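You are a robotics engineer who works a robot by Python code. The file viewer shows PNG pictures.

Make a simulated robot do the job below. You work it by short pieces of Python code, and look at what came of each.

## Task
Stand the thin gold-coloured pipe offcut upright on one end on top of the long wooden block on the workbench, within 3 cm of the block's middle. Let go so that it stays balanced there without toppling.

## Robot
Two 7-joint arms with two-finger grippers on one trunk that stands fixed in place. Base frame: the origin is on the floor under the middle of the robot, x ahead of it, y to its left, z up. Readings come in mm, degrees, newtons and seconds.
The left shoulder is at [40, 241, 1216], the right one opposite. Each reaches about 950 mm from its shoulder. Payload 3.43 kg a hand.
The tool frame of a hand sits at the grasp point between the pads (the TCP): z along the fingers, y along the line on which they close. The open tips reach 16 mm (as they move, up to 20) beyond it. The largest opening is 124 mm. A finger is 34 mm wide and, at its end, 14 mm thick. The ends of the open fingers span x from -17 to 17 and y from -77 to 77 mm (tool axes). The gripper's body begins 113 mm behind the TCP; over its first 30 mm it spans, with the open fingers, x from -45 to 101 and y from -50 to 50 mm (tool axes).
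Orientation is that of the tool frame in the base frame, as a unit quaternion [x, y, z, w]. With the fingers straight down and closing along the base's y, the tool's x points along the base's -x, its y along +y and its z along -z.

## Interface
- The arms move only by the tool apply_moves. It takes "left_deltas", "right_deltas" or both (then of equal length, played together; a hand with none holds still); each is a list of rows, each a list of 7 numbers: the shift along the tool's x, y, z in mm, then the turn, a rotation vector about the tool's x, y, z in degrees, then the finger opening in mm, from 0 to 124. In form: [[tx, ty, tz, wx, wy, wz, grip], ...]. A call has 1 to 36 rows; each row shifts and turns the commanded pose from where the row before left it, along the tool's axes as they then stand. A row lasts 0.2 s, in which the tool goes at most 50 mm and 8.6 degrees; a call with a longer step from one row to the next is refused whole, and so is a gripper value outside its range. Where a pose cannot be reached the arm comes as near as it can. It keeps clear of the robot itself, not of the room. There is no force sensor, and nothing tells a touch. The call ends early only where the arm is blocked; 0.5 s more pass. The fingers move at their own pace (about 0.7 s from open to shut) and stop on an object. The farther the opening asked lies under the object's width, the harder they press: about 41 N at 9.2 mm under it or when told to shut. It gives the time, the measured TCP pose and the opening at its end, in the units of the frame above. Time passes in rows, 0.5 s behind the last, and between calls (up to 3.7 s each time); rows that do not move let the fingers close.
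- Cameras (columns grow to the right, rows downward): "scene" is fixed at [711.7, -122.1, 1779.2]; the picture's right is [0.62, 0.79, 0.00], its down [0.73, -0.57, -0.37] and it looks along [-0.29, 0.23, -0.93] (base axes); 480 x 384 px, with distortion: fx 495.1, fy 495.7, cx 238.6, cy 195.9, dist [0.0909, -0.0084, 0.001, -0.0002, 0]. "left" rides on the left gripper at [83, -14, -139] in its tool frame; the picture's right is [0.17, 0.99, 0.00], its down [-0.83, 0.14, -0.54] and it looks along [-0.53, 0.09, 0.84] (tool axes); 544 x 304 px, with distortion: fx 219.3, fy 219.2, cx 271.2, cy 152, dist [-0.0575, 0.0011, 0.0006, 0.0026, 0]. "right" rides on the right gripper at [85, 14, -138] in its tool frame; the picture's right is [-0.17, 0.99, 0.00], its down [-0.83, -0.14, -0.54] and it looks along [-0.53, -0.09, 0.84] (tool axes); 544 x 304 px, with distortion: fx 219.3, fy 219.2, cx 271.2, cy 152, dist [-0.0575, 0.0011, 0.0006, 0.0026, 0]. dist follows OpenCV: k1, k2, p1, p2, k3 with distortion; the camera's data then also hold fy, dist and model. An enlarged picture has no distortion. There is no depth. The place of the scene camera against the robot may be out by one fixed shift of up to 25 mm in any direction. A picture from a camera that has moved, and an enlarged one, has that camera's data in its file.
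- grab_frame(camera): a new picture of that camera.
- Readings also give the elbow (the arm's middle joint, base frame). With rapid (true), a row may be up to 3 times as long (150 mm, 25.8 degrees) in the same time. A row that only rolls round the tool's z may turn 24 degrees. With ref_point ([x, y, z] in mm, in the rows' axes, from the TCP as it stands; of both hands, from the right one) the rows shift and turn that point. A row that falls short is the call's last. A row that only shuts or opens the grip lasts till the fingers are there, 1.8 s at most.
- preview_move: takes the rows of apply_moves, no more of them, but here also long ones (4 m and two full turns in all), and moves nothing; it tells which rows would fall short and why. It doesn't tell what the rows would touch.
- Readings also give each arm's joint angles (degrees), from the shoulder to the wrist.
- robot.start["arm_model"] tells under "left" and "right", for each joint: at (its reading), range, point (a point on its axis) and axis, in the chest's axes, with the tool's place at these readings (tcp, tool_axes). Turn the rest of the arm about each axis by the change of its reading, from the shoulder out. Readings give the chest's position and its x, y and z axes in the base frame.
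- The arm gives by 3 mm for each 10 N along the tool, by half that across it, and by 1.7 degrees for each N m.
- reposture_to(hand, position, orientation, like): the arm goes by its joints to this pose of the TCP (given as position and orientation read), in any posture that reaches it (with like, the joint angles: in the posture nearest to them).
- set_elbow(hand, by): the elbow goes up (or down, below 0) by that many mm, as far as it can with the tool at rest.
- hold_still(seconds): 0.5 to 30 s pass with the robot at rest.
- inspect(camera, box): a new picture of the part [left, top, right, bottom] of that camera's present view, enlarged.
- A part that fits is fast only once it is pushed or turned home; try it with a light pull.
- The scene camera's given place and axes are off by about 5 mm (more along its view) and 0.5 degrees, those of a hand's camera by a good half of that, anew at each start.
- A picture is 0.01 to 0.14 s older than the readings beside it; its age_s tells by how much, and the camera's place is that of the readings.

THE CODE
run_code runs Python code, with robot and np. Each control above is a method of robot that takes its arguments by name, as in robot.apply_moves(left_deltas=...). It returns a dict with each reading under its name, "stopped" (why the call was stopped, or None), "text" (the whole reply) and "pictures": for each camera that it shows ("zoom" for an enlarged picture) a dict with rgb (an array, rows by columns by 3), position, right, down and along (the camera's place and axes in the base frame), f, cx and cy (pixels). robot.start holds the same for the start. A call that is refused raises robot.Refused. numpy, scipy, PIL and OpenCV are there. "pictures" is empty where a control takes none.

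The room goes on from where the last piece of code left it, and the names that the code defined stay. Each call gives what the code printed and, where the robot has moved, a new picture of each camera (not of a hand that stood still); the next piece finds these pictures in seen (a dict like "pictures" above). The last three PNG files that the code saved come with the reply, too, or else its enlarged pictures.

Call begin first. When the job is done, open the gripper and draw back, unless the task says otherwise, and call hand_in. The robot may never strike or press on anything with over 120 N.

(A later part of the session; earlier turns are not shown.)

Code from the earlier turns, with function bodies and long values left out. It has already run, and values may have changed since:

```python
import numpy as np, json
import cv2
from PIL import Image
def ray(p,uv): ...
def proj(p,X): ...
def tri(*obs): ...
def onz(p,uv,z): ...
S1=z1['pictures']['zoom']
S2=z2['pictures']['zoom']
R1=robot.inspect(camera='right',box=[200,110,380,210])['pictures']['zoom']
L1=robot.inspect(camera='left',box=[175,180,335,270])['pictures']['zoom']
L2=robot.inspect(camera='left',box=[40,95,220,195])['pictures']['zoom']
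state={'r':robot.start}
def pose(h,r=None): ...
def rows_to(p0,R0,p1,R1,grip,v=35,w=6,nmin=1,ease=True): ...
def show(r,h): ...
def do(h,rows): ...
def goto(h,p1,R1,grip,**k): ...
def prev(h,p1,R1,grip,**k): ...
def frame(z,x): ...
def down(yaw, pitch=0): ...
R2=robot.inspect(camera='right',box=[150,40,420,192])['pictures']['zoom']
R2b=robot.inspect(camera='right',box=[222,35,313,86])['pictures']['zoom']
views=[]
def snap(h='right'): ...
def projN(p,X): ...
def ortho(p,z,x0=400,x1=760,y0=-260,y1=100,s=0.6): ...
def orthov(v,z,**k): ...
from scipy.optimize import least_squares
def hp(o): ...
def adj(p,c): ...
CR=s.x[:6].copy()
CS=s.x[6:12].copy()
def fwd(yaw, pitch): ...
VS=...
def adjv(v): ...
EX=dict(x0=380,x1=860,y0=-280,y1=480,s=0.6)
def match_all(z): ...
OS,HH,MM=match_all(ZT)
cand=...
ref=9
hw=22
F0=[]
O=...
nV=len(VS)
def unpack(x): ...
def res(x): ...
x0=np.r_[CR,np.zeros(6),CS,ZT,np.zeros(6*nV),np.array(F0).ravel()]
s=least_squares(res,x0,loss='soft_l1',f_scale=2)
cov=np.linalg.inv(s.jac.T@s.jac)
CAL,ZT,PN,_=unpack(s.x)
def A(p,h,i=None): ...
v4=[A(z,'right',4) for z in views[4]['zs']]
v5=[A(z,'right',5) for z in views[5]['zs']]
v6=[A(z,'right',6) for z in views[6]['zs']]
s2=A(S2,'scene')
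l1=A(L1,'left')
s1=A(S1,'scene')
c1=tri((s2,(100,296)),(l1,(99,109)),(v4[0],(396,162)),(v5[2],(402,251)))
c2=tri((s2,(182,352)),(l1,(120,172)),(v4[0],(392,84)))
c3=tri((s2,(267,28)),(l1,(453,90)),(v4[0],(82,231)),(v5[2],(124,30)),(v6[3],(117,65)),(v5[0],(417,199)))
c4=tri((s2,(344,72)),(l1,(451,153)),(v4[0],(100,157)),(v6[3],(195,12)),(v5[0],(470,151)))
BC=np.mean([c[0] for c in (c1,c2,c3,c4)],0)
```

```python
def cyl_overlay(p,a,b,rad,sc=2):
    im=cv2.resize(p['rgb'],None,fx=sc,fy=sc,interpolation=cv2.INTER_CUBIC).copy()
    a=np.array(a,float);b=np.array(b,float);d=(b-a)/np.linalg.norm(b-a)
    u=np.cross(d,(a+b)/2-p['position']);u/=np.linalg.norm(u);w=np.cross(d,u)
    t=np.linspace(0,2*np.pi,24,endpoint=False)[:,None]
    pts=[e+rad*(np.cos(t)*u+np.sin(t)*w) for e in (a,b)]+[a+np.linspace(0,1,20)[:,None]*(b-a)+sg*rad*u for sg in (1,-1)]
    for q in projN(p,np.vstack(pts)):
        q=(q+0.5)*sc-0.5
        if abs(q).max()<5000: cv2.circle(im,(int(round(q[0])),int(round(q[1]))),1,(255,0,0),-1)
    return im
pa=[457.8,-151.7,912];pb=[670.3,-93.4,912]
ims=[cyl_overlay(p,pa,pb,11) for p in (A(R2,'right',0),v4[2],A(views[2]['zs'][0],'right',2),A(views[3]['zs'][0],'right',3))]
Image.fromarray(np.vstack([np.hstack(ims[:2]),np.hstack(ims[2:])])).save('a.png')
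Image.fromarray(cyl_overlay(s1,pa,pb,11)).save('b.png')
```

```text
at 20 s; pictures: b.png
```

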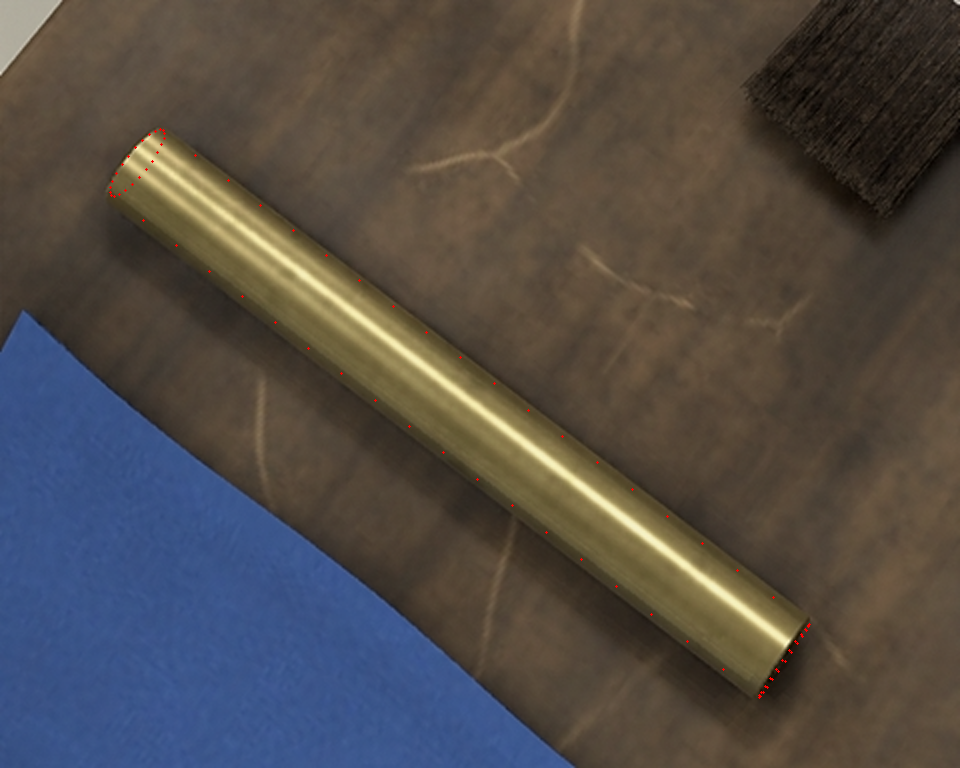

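View /workdir/runs/start0/a.png

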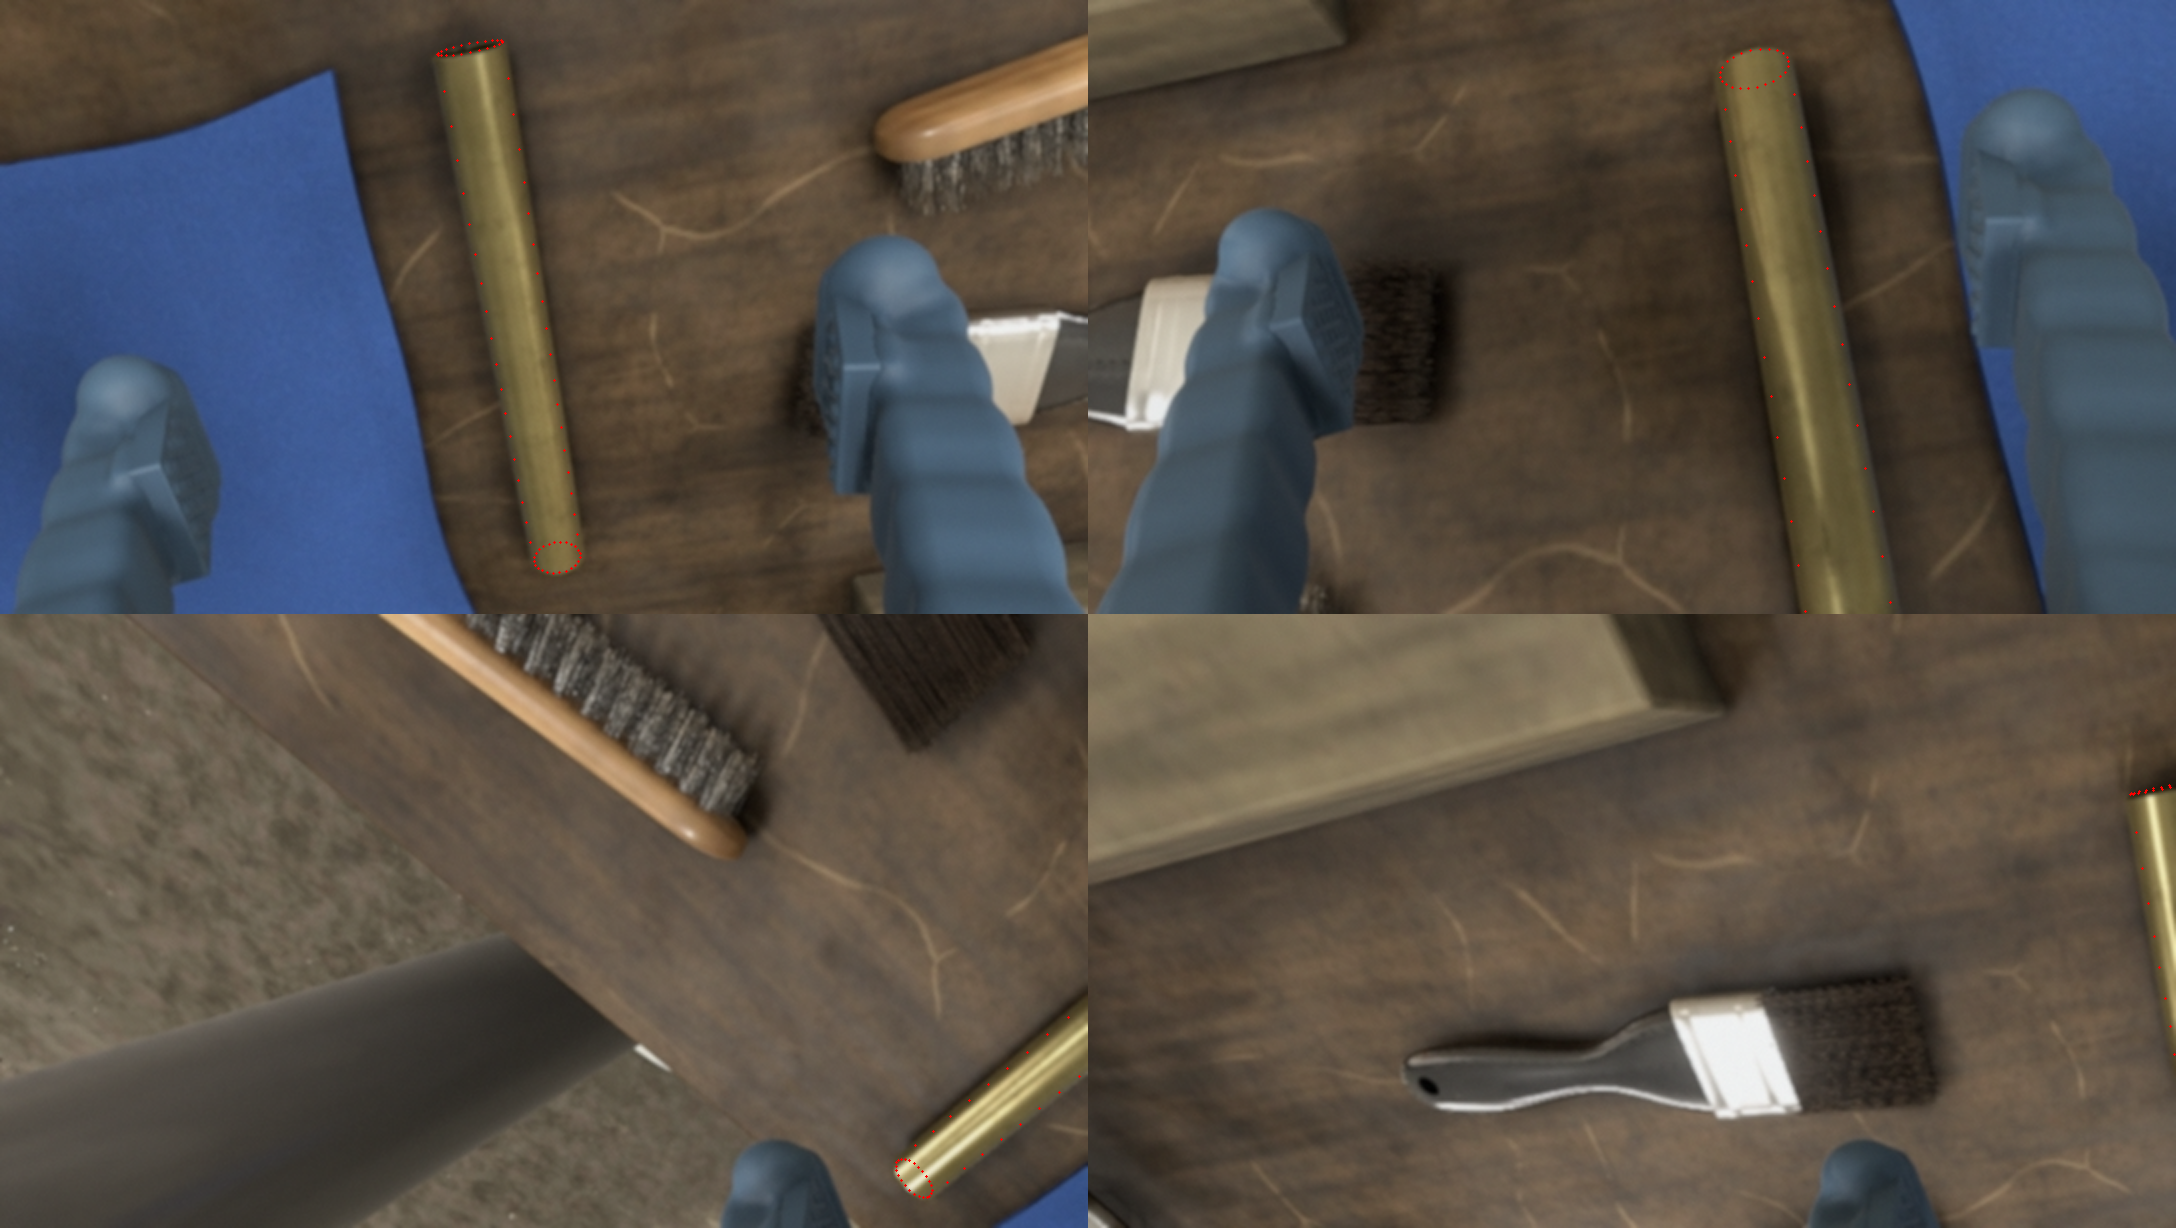

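```python
PC=np.array([564.0,-122.6,912.2]);YAW=15.35
p0,R0=pose('right')
pm=np.array([600,20,1090.]);Rm=fwd(55,45)
rows=rows_to(p0,R0,pm,Rm,124)+rows_to(pm,Rm,np.r_[PC[:2],1010],fwd(YAW,0),54)
pv=robot.preview_move(right_deltas=rows);print(len(rows),pv['text'])
if 'every row' in pv['text']: r=do('right',rows)
```

```text
24 every row is in reach
right t 25.1 pos [ 560.6 -121.2 1012.2] x [0.964 0.267 0.002] y [ 0.267 -0.964  0.002] z [ 0.002 -0.002 -1.   ] w 54.2 stopped None
  joints [116.7, 23.9, -122.7, 90.7, -88.7, 83.5, 15.7] elbow [355.3, -369.3, 1355.3]
at 25 s; pictures: scene, right
```

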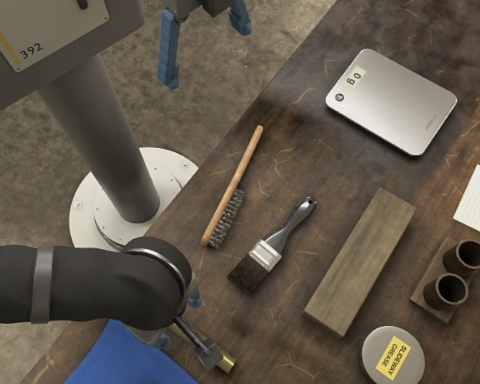

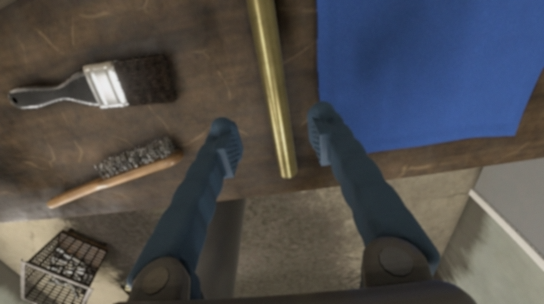

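```python
r=goto('right',np.r_[PC[:2],950],fwd(YAW,0),54,v=20)
Z=robot.inspect(camera='right',box=[170,80,370,192])['pictures']['zoom']
F=robot.grab_frame(camera='right')['pictures']['right']
Image.fromarray(np.vstack([cyl_overlay(A(Z,'right'),pa,pb,11.7),cv2.resize(cyl_overlay(A(F,'right'),pa,pb,11.7),(1088,614))])).save('c.png')
```

```text
right t 26.9 pos [ 566.1 -122.7  948.1] x [ 0.966  0.26  -0.003] y [ 0.26  -0.966 -0.006] z [-0.005  0.005 -1.   ] w 54.2 stopped None
  joints [110.2, 23.5, -123.8, 89.7, -91.3, 78.0, 19.1] elbow [372.8, -363.5, 1318.7]
at 27 s; pictures: scene, right, c.png
```

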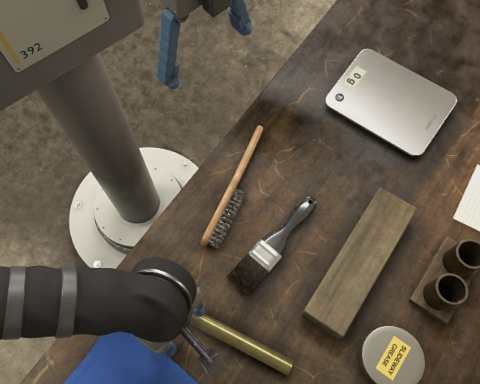

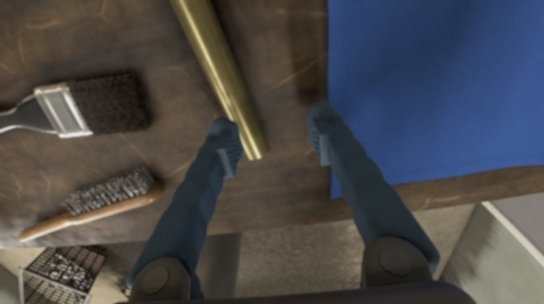

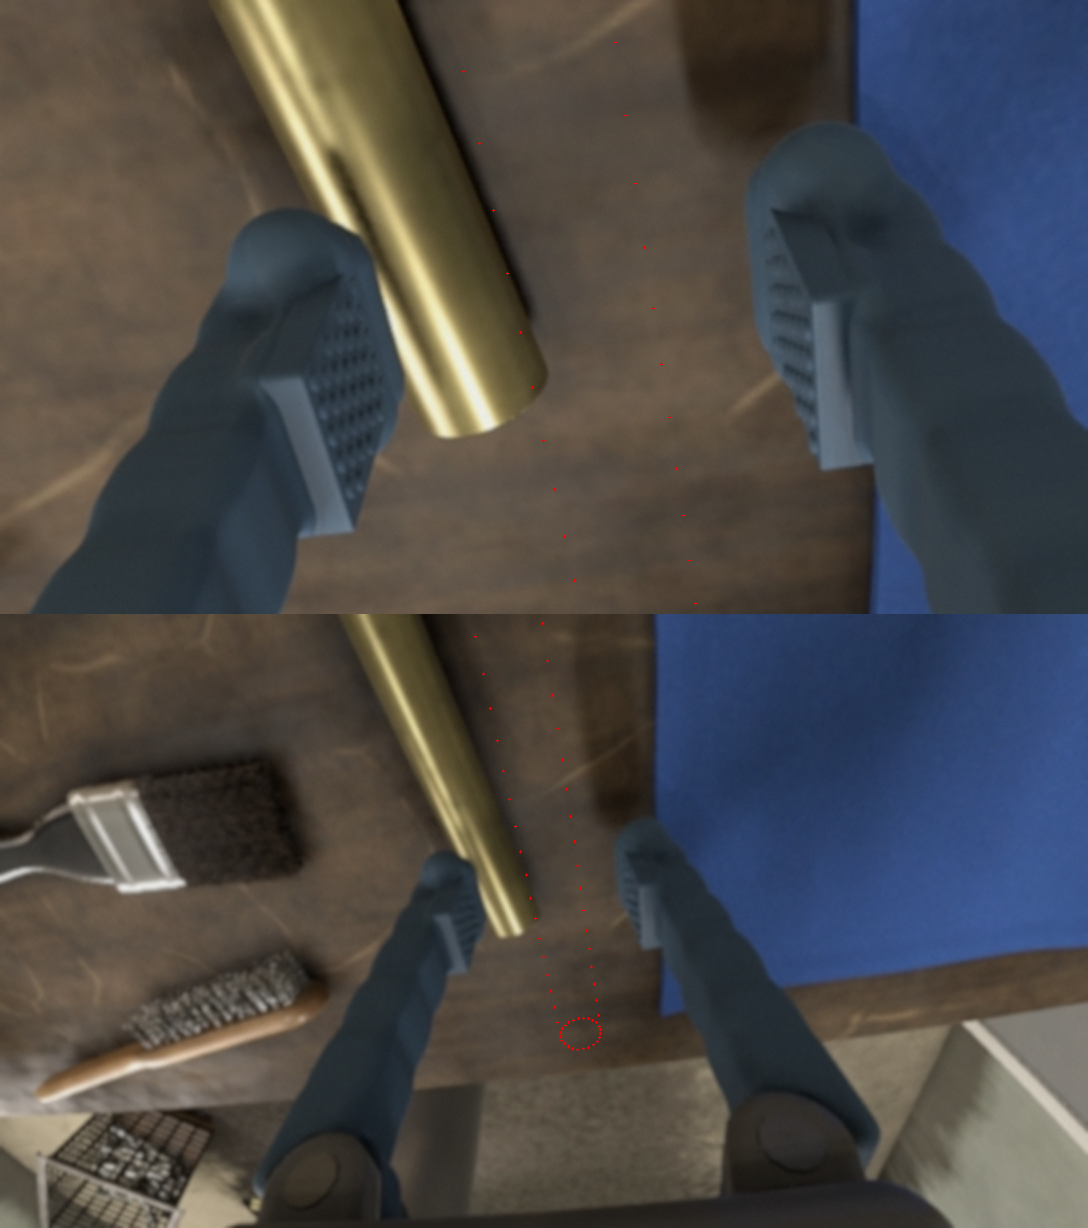

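```python
Fold=F
r=goto('right',[580,-110,1060],fwd(YAW,0),54,v=25)
Fa=robot.grab_frame(camera='right')['pictures']['right']
r=robot.hold_still(seconds=2);state['r']=r
Fb=robot.grab_frame(camera='right')['pictures']['right']
print(np.abs(cv2.GaussianBlur(Fa['rgb'].astype(float)-Fb['rgb'],(0,0),2)).max())
S3=robot.inspect(camera='scene',box=[160,264,310,384])['pictures']['zoom']
R3=robot.inspect(camera='right',box=[130,0,400,152])['pictures']['zoom']
```

```text
right t 29.0 pos [ 578.7 -109.4 1059.6] x [0.964 0.267 0.002] y [ 0.267 -0.964  0.   ] z [ 0.002  0.    -1.   ] w 54.2 stopped None
  joints [119.9, 20.6, -122.0, 83.9, -85.5, 89.2, 9.4] elbow [352.9, -344.5, 1373.8]
17.898371841410164
at 31 s; pictures: scene, right, 073_zoom.png, 074_zoom.png
```

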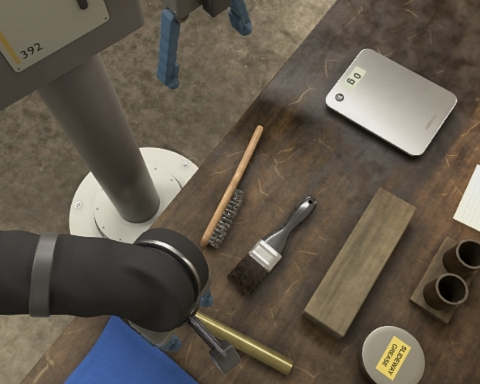

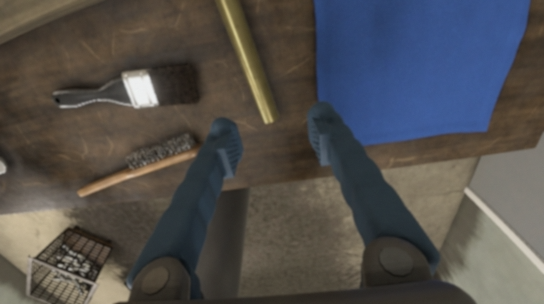

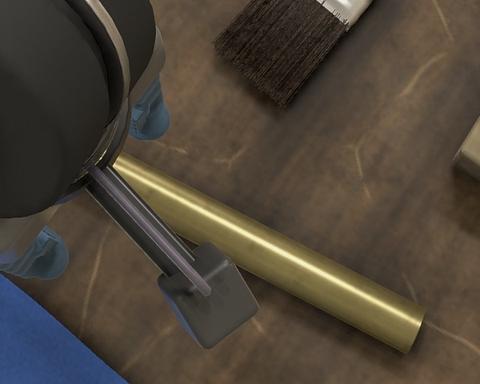

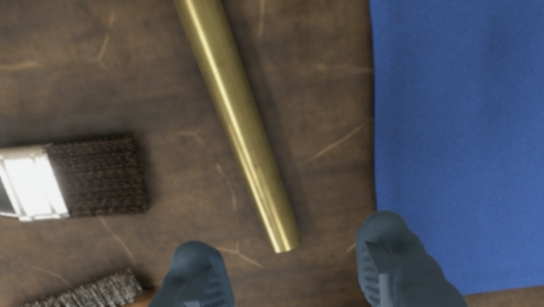

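```python
s3=A(S3,'scene');r3=A(R3,'right')
fb=onz(s3,(416,330),912.3);na=onz(r3,(286,246),912.3)
print(na,fb,np.linalg.norm(fb-na))
d=(fb-na)/np.linalg.norm(fb-na);pb=fb;pa=fb-220*d
PC=(pa+pb)/2;YAW=np.degrees(np.arctan2(d[1],d[0]));print(PC,YAW)
Image.fromarray(cyl_overlay(s3,pa,pb,11.7)).save('d.png')
Image.fromarray(np.vstack([cyl_overlay(r3,pa,pb,11.7),cyl_overlay(A(Z,'right'),pa,pb,11.7)])).save('e.png')
```

```text
[ 529.7 -109.7  912.3] [730.6 -18.8 912.3] 220.50764159094348
[630.38125093 -64.1453673  912.3       ] 24.34503557763298
at 31 s; pictures: d.png, e.png
```

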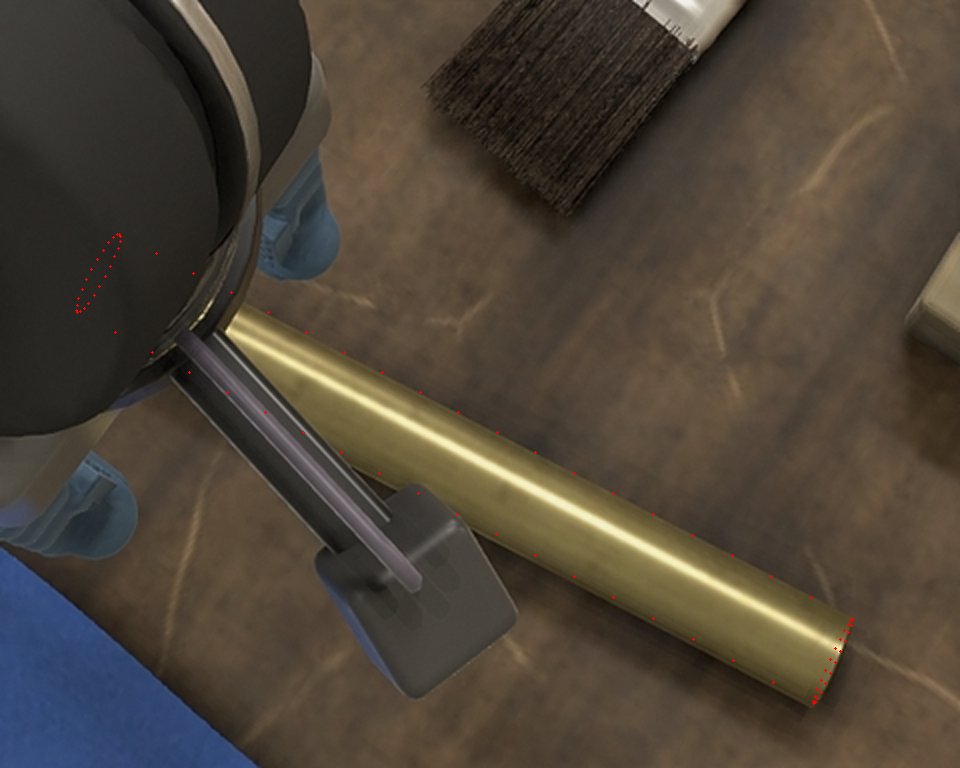

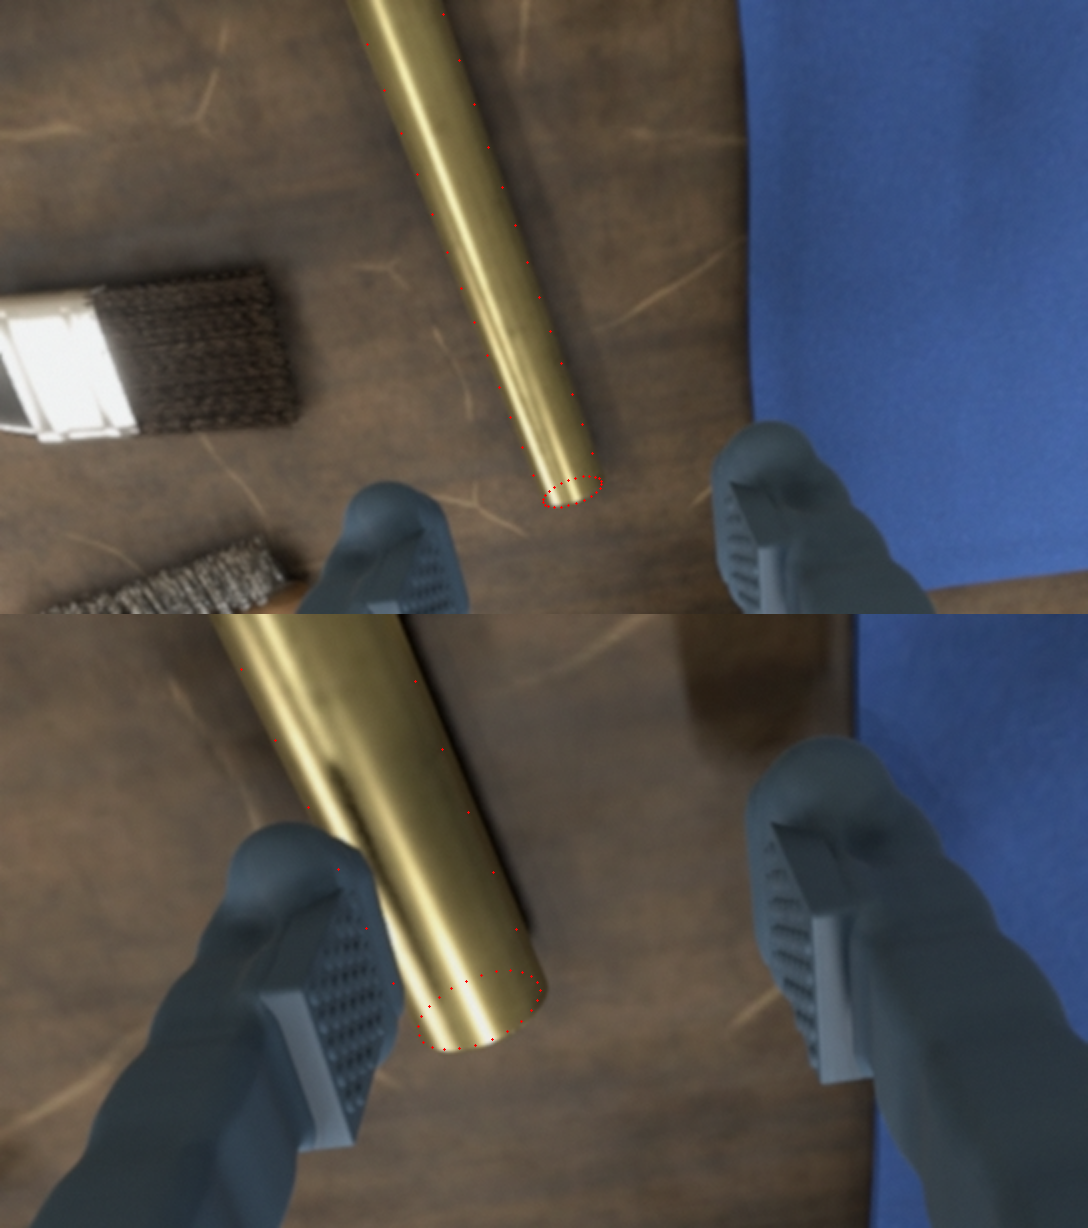

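```python
def tool_ray(p,uv,h='right'):
    P,R=pose(h);o,d=ray(p,uv);return R.inv().apply(o-P),R.inv().apply(d)
r=goto('right',np.r_[PC[:2],1010],fwd(YAW,0),60,v=25)
r=goto('right',np.r_[PC[:2],958],fwd(YAW,0),60,v=15)
Z=robot.inspect(camera='right',box=[170,80,370,192])['pictures']['zoom']
F=robot.grab_frame(camera='right')['pictures']['right']
Image.fromarray(np.vstack([cyl_overlay(A(Z,'right'),pa,pb,12),cv2.resize(cyl_overlay(A(F,'right'),pa,pb,12),(1088,614))])).save('f.png')
```

```text
right t 32.9 pos [ 630.1  -63.3 1010.4] x [0.913 0.409 0.002] y [ 0.409 -0.913  0.002] z [ 0.002 -0.002 -1.   ] w 59.8 stopped None
  joints [110.7, 10.3, -121.8, 66.9, -85.4, 88.7, -3.8] elbow [387.3, -279.9, 1328.7]
right t 34.9 pos [630.7 -63.8 958. ] x [ 0.913  0.409 -0.   ] y [ 0.409 -0.913  0.002] z [ 0.    -0.002 -1.   ] w 59.8 stopped None
  joints [105.9, 10.3, -122.4, 67.2, -87.0, 83.9, -0.8] elbow [395.6, -282.7, 1298.7]
at 35 s; pictures: scene, right, f.png
```

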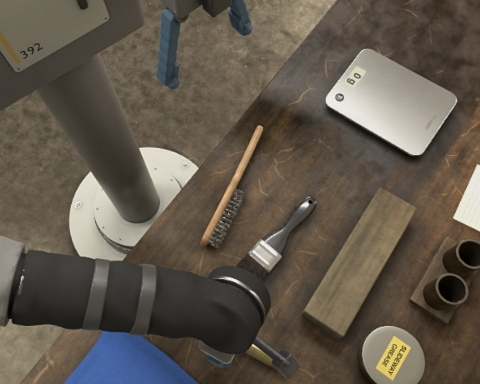

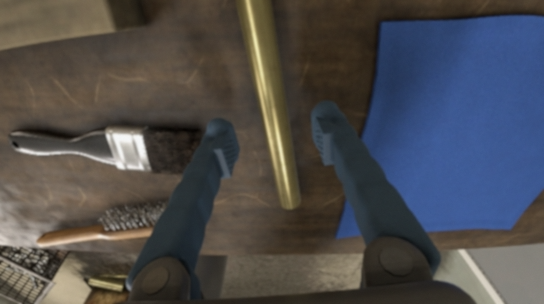

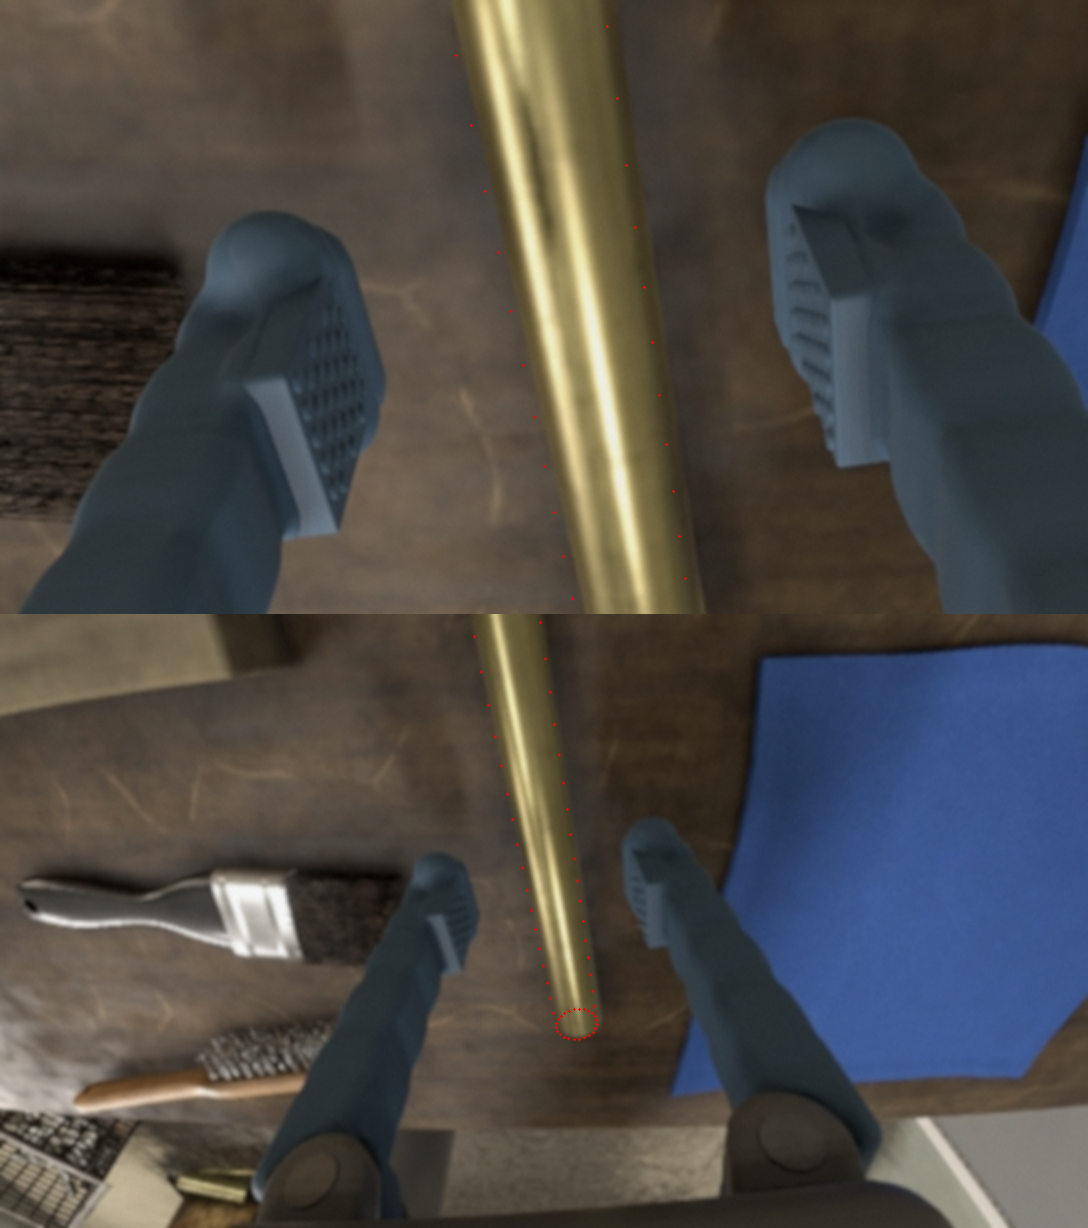

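```python
Rg=fwd(YAW,0)
G=np.r_[PC[:2],922.5]+Rg.apply([0,1.0,0])
r=goto('right',G,Rg,50,v=8)
Z=robot.inspect(camera='right',box=[170,80,370,192])['pictures']['zoom']
Image.fromarray(cyl_overlay(A(Z,'right'),pa,pb,12)).save('g.png')
```

```text
right t 36.8 pos [629.6 -66.7 923.2] x [ 0.908  0.418 -0.   ] y [ 0.418 -0.908  0.002] z [ 0.    -0.002 -1.   ] w 50.2 stopped None
  joints [102.6, 10.1, -122.8, 66.7, -88.0, 80.9, 0.2] elbow [399.1, -277.8, 1281.9]
at 37 s; pictures: scene, right, g.png
```

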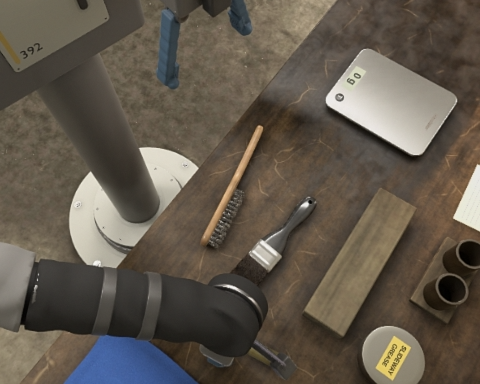

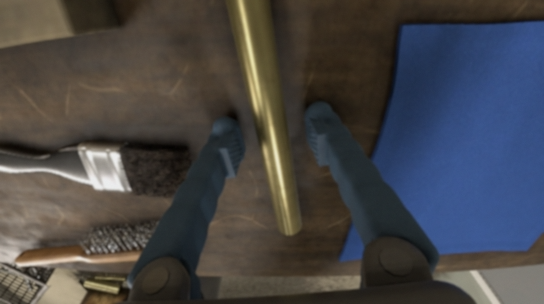

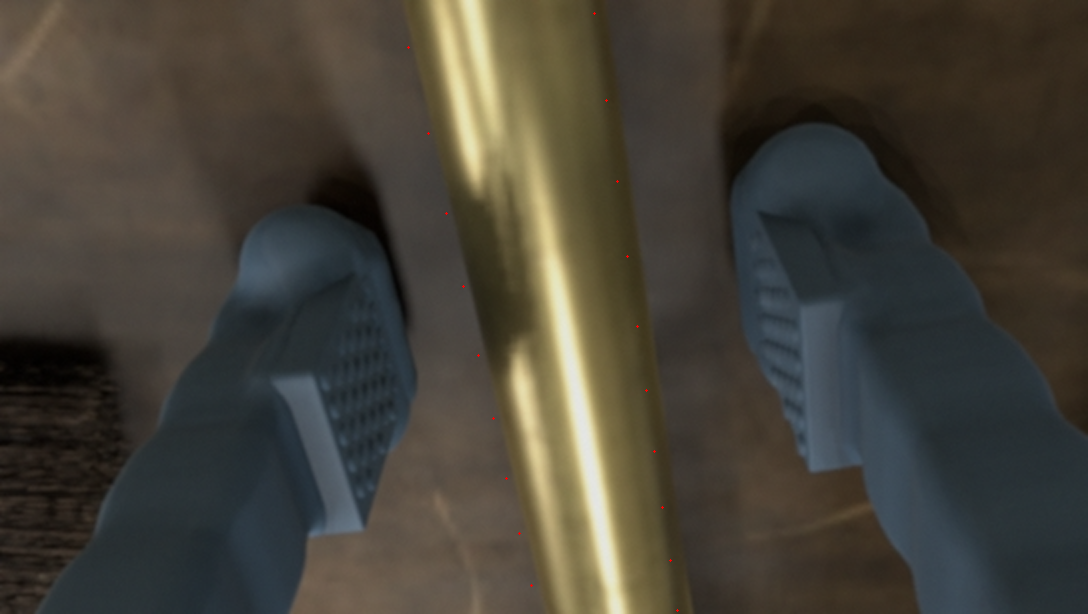

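```python
za=A(Z,'right')
def symtri(a,b):
    o1,d1=tool_ray(za,a);o2,d2=tool_ray(za,b);m=np.array([1,-1,1]);o2=o2*m;d2=d2*m
    Aa=np.zeros((3,3));bb=np.zeros(3)
    for o,d in((o1,d1),(o2,d2)):
        M=np.eye(3)-np.outer(d,d);Aa+=M;bb+=M@o
    return np.linalg.solve(Aa,bb).round(1)
print(symtri((157.5,188),(401.5,151.5)),symtri((178.5,138.5),(380,106)),symtri((181,264),(404,235)))
P,R=pose('right');print('pipe centre in tool',R.inv().apply(PC-P))
```

```text
[ 10.2 -30.8 -13.8] [ 10.4 -29.3  12.8] [-11.5 -29.6 -18.4]
pipe centre in tool [ 1.78226846 -2.01543329 10.89532235]
at 37 s; pictures: none, as the robot has not moved
```

```python
r=do('right',[[0.8,-0.3,1.1,0,0,0,50],[0.7,-0.2,1.1,0,0,0,44],[0,0,0,0,0,0,38],[0,0,0,0,0,0,32],[0,0,0,0,0,0,27],[0,0,0,0,0,0,22],[0,0,0,0,0,0,17],[0,0,0,0,0,0,10],[0,0,0,0,0,0,10],[0,0,0,0,0,0,10]])
Pg,Rg=pose('right')
Zg=robot.inspect(camera='right',box=[170,80,370,192])['pictures']['zoom']
Fg=robot.grab_frame(camera='right')['pictures']['right']
Image.fromarray(cyl_overlay(A(Zg,'right'),pa,pb,12)).save('h.png')
```

```text
right t 41.0 pos [630.9 -65.6 920.9] x [ 0.908  0.418 -0.007] y [ 0.418 -0.908 -0.004] z [-0.008  0.    -1.   ] w 18.3 stopped None
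  joints [102.2, 10.0, -122.7, 65.9, -87.7, 81.2, -0.6] elbow [401.8, -278.4, 1275.7]
at 41 s; pictures: scene, right, h.png
```

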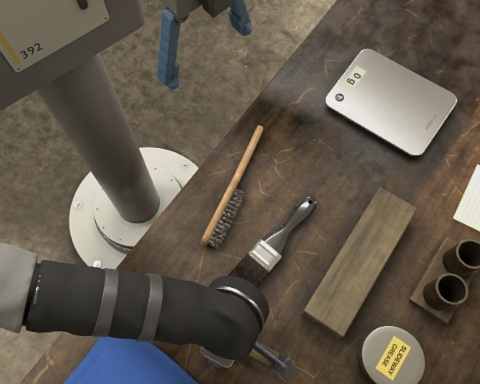

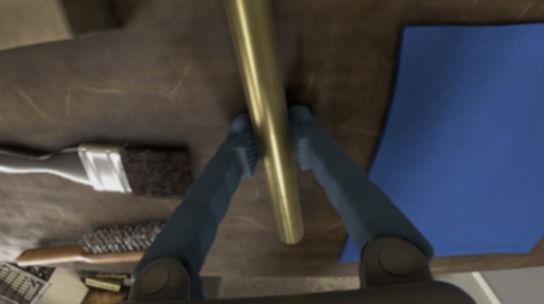

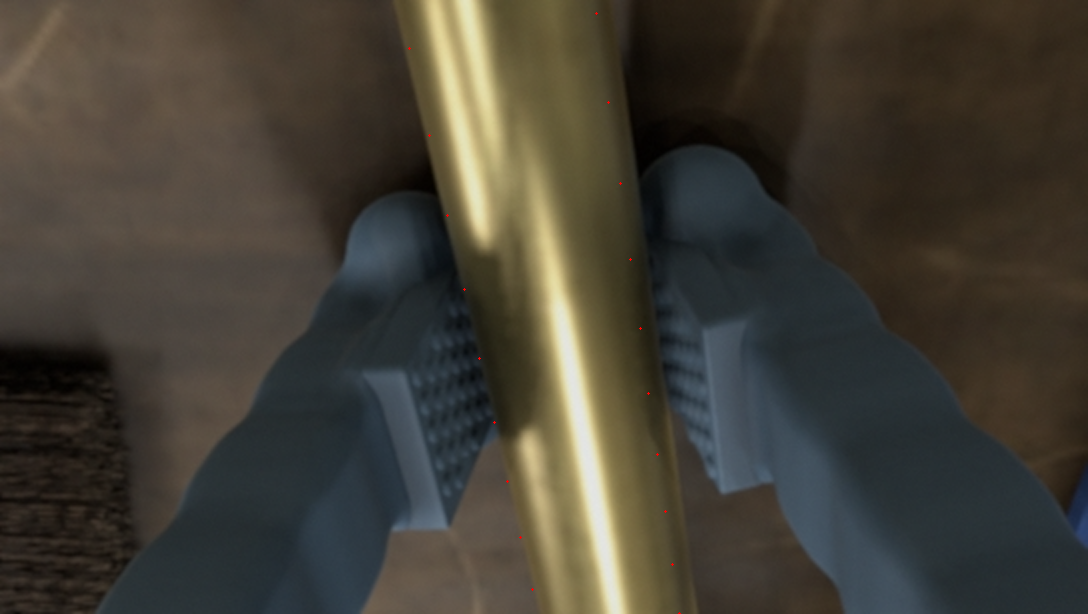

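```python
r=do('right',[[0,0,-d,0,0,0,8] for d in (2,4,8,12,16,20,20,16,10,5)])
Zl=robot.inspect(camera='right',box=[170,80,370,192])['pictures']['zoom']
Fl=robot.grab_frame(camera='right')['pictures']['right']
Image.fromarray(cv2.resize(np.vstack([Fg['rgb'],Fl['rgb']]),None,fx=2,fy=2,interpolation=cv2.INTER_CUBIC)).save('i.png')
```

```text
right t 43.9 pos [ 633.7  -65.9 1033.9] x [ 0.908  0.418 -0.007] y [ 0.418 -0.908 -0.004] z [-0.008  0.    -1.   ] w 18.3 stopped None
  joints [112.0, 10.1, -121.1, 64.7, -85.2, 92.2, -7.4] elbow [386.0, -276.1, 1334.8]
at 44 s; pictures: scene, right, i.png
```

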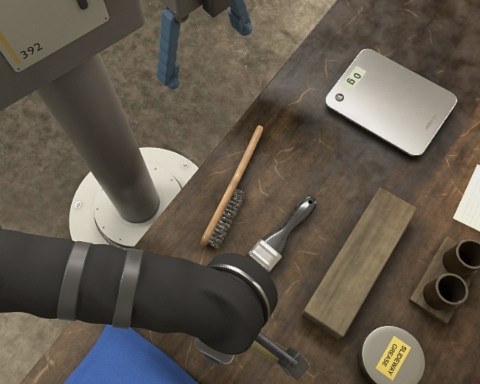

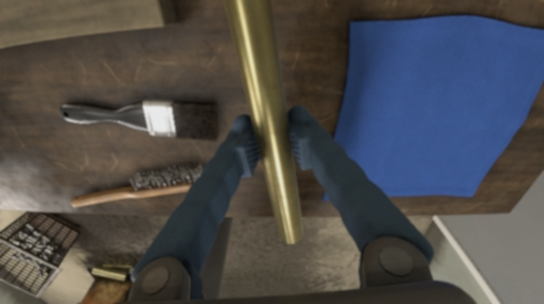

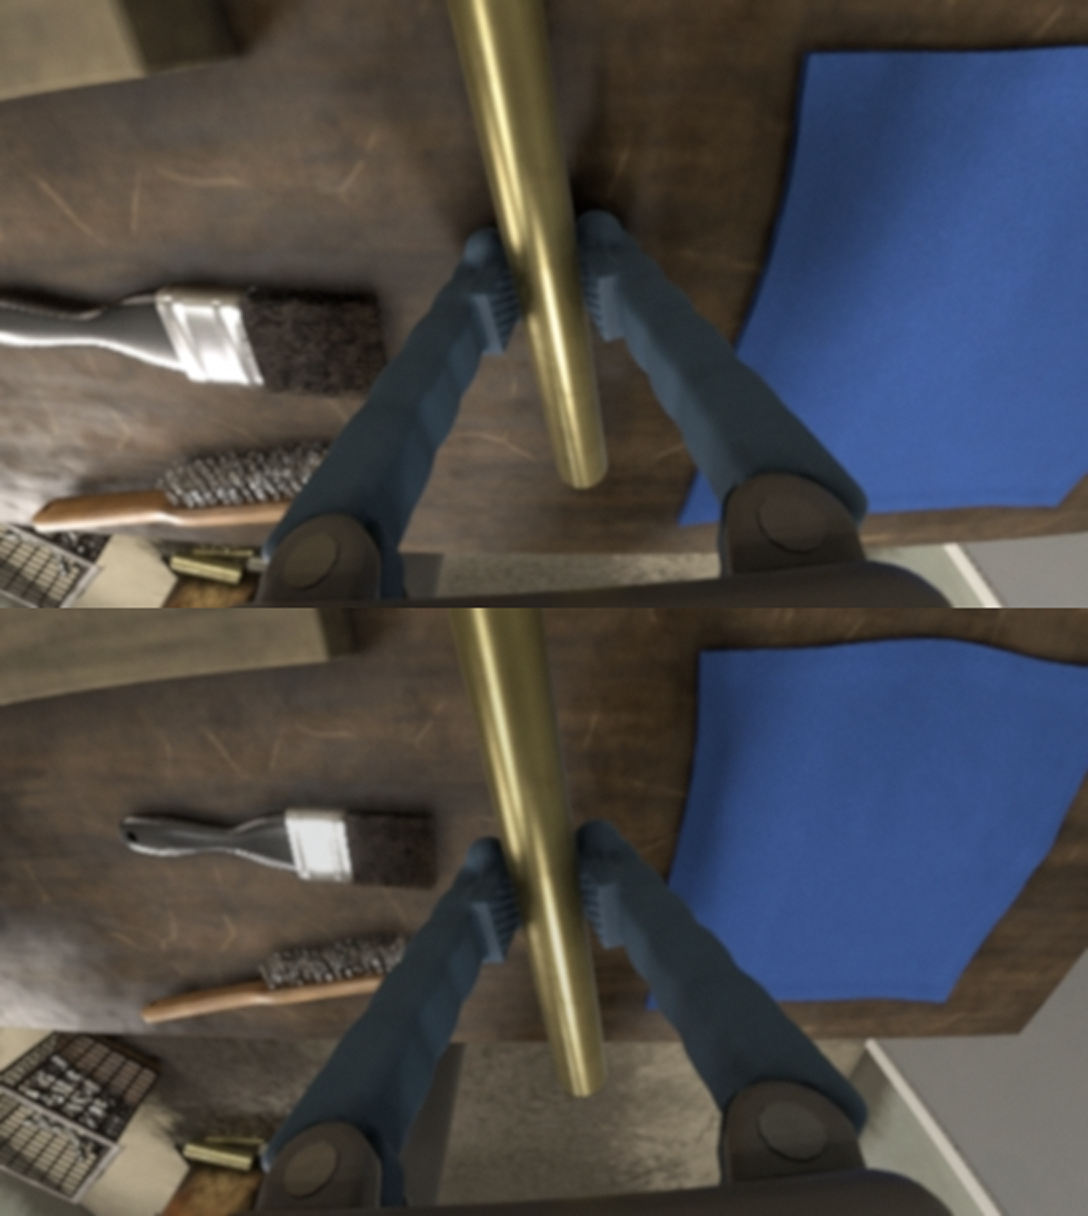

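```python
p0,R0=pose('right')
pm=np.array([635,30,1120.]);Rm=fwd(55,42)
pe=np.array([668,186,1110.]);Re=fwd(65,90)
rowsR=rows_to(p0,R0,pm,Rm,8,v=20,w=4)+rows_to(pm,Rm,pe,Re,8,v=20,w=4)
print(len(rowsR),robot.preview_move(right_deltas=rowsR)['text'])
prev('left',[505,285,1045],down(-25,55),124)
prev('left',[505,285,1045],fwd(-25,90),124)
```

```text
32 every row is in reach
every row is in reach
every row is in reach
at 44 s; pictures: scene
```

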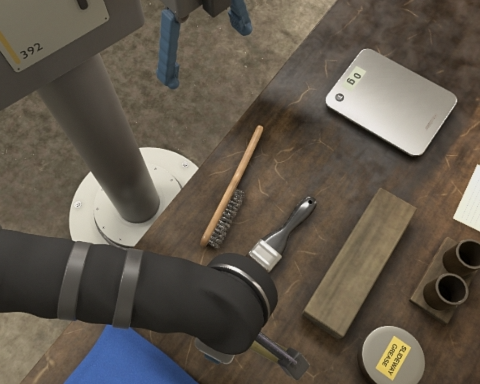

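```python
r=do('right',rowsR)
r=goto('left',[495,290,1050],down(-25,55),124,v=25,w=5)
```

```text
right t 50.9 pos [ 667.5  186.4 1108.6] x [0. 0. 1.] y [ 0.908 -0.42   0.   ] z [0.42  0.908 0.   ] w 18.0 stopped None
  joints [76.6, 17.2, -87.2, 81.0, -119.9, -4.0, 19.3] elbow [391.6, -319.9, 1134.2]
left t 53.1 pos [ 411.2  224.1 1110.1] x [-0.855  0.156 -0.494] y [ 0.213  0.975 -0.061] z [ 0.472 -0.158 -0.867] w 124.1 stopped None
  joints [101.5, 69.3, -77.6, 143.8, -125.2, 101.1, -146.7] elbow [192.0, 574.6, 1251.4]
at 53 s; pictures: scene, right, left
```

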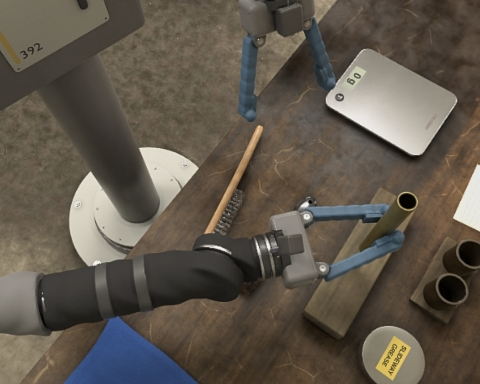

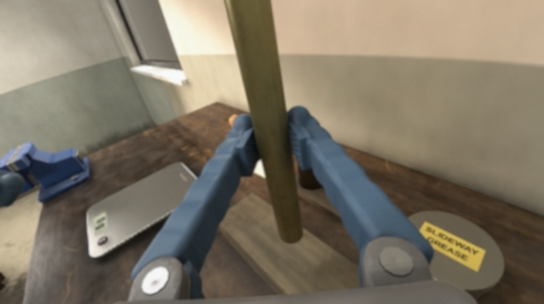

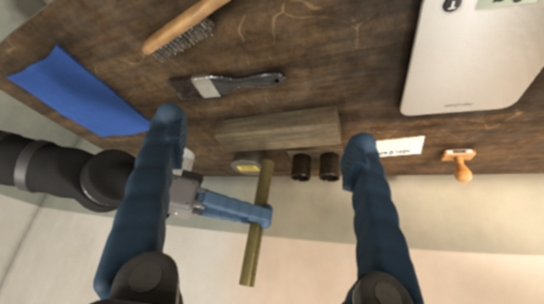

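```python
print(r['text'])
ZL=robot.inspect(camera='left',box=[130,140,410,297])['pictures']['zoom']
ZS=robot.inspect(camera='scene',box=[325,175,435,263])['pictures']['zoom']
ZR=robot.inspect(camera='right',box=[200,170,380,270])['pictures']['zoom']
prev('left',[500,290,1080],down(-22,35),124)
prev('left',[540,370,1050],down(-45,50),124)
```

```text
t: 53.1
left_position: [411.2, 224.1, 1110.1]
left_orientation: [0.096, 0.961, -0.057, 0.251]
left_width: 124.1
left_joint angles: [101.5, 69.3, -77.6, 143.8, -125.2, 101.1, -146.7]
left_elbow: [192.0, 574.6, 1251.4]
left hand out of reach, approached as far as the arm can: row 9 (row 9: joint 4 at its end (1 is at the shoulder); short by 7.0 mm and 2.0 degrees)
right_position: [667.5, 186.3, 1108.7]
right_orientation: [0.596, 0.379, 0.597, -0.379]
right_width: 18.0
right_joint angles: [76.6, 17.2, -87.2, 81.1, -119.9, -4.0, 19.3]
right_elbow: [391.6, -319.9, 1134.2]
left joints allow a turn about the tool's z of: [30.0, -350.0]
chest position: [0.3, -0.1, 1215.9]
chest axes: [[1.0, 0.0, -0.0001], [0.0, 1.0, 0.0], [0.0001, 0.0, 1.0]]
every row is in reach
left hand would fall short: row 5, 6, 7, 8, 9, 10 (row 5: joint 7 at its end (1 is at the shoulder); short by 7.0 mm and 1.0 degrees; another posture of the arm reaches the last pose)
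at 53 s; pictures: scene, 099_zoom.png, 100_zoom.png, 101_zoom.png
```

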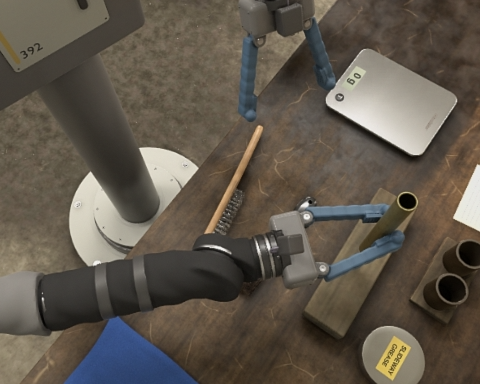

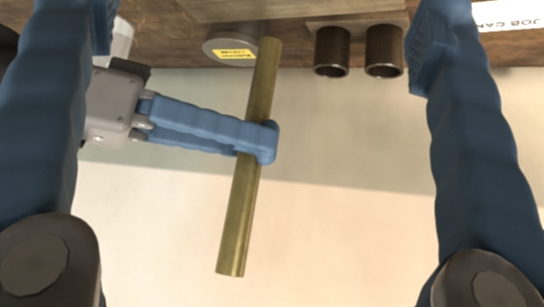

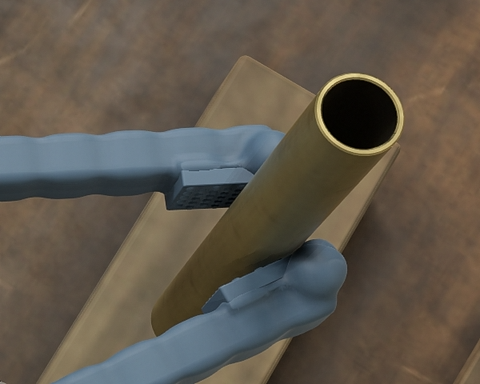

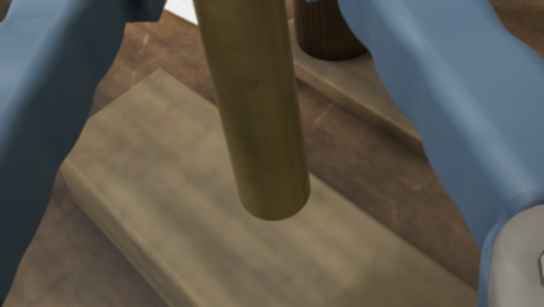

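```python
ZL0=ZL;ZS0=ZS;ZR0=ZR
snap('left')
pv=prev('left',[520,280,1040],down(-22,40),124,v=20,w=4)
if 'every row' in pv['text']:
    r=goto('left',[520,280,1040],down(-22,40),124,v=20,w=4)
    snap('left')
    ZL=robot.inspect(camera='left',box=[110,120,434,301])['pictures']['zoom']
    Image.fromarray(ZL['rgb']).save('j.png')
```

```text
every row is in reach
left t 55.8 pos [ 521.3  280.8 1040.6] x [-0.709  0.28  -0.647] y [ 0.369  0.929 -0.003] z [ 0.6   -0.241 -0.763] w 124.1 stopped None
  joints [85.8, 76.7, -83.0, 130.9, -131.6, 70.0, -160.9] elbow [153.1, 589.3, 1214.4]
at 56 s; pictures: scene, left, j.png
```

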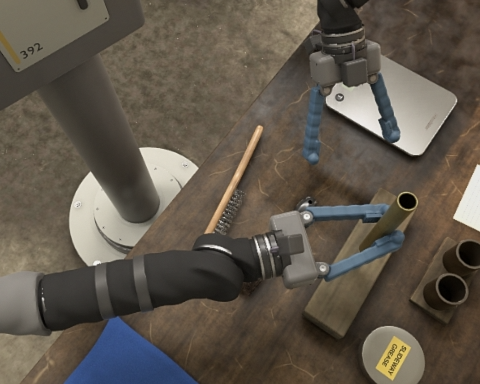

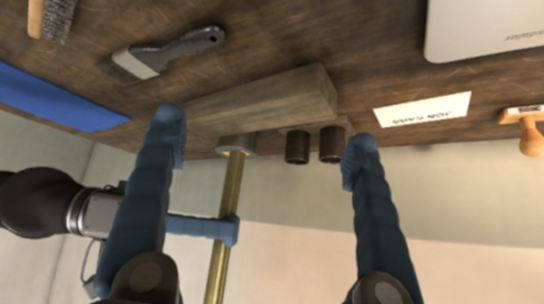

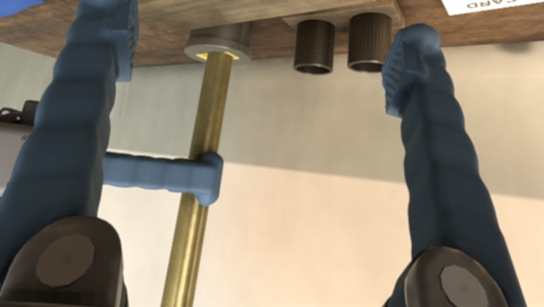

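```python
from scipy.ndimage import map_coordinates
def edges(p,a,b,rad,ts,srch):
    im=cv2.GaussianBlur(cv2.cvtColor(p['rgb'],cv2.COLOR_RGB2LAB).astype(np.float32),(0,0),0.8)
    a=np.array(a,float);b=np.array(b,float);d=(b-a)/np.linalg.norm(b-a)
    v=a-p['position'];v-=d*(v@d);D=np.linalg.norm(v);v/=D;u=np.cross(d,v);sn=rad/D
    out=[]
    for sg in (1,-1):
        off=rad*(sg*u*np.sqrt(1-sn*sn)-v*sn)
        for t in ts:
            X=a+t*(b-a)
            q=projN(p,np.array([X+off,X+off+d,X]))
            tg=q[1]-q[0];tg/=np.linalg.norm(tg);n=np.array([-tg[1],tg[0]])
            if n@(q[0]-q[2])<0:n=-n
            ss=np.arange(-srch,srch+0.01,0.25);pts=q[0]+ss[:,None]*n
            if pts.min()<2 or pts[:,0].max()>im.shape[1]-3 or pts[:,1].max()>im.shape[0]-3: continue
            prof=np.stack([np.mean([map_coordinates(im[...,c],(pts+k*tg)[:,::-1].T,order=1) for k in (-2,-1,0,1,2)],0) for c in range(3)],1)
            g=np.linalg.norm((prof[4:]-prof[:-4])*[0.6,1.5,1.5],axis=1);i=g.argmax()
            if 0<i<len(g)-1 and g[i]>2: out.append(pts[i+2])
    return np.array(out)
def linedist(p,uv,a,d):
    o,r_=ray(p,uv);n=np.cross(r_,d);n/=np.linalg.norm(n);return abs((a-o)@n)
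def fitcyl(items,a,b,rad,it=3):
    a=np.array(a,float);b=np.array(b,float)
    for k in range(it):
        E=[(p,edges(p,a,b,rad,ts,sr if k==0 else max(3,sr/2))) for p,ts,sr in items]
        def f(x):
            aa=np.r_[x[:2],a[2]];bb=np.r_[x[2:4],b[2]];d=(bb-aa)/np.linalg.norm(bb-aa)
            return np.array([linedist(p,uv,aa,d)-x[4] for p,e in E for uv in e])
        s_=least_squares(f,np.r_[a[:2],b[:2],rad],loss='soft_l1',f_scale=0.3)
        x=s_.x;a=np.r_[x[:2],a[2]];b=np.r_[x[2:4],b[2]];rad=x[4]
    print('foot',a.round(1),'top',b.round(1),'rad',round(rad,2),'tilt xy deg',np.degrees((b-a)[:2]/(b-a)[2]).round(2),'med res',np.median(abs(s_.fun)).round(2),[len(e) for p,e in E])
    return a,b,rad,E
Pr,Rr=pose('right')
a0=Pr+Rr.apply([-110,0,8]);b0=Pr+Rr.apply([110,0,8])
FR=robot.inspect(camera='right',box=[0,0,544,304])['pictures']['zoom']
RU=robot.inspect(camera='right',box=[160,0,360,112])['pictures']['zoom']
ims=[cyl_overlay(p,a0,b0,12) for p in (A(ZL0,'left'),A(ZL,'left'),A(ZR,'right'),A(RU,'right'))]
Image.fromarray(np.vstack([np.hstack(ims[:2]),np.hstack(ims[2:])])).resize((1632,921)).save('k.png')
Image.fromarray(cyl_overlay(A(ZS,'scene'),a0,b0,12)).save('l.png')
```

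```text
at 56 s; pictures: k.png, l.png
```

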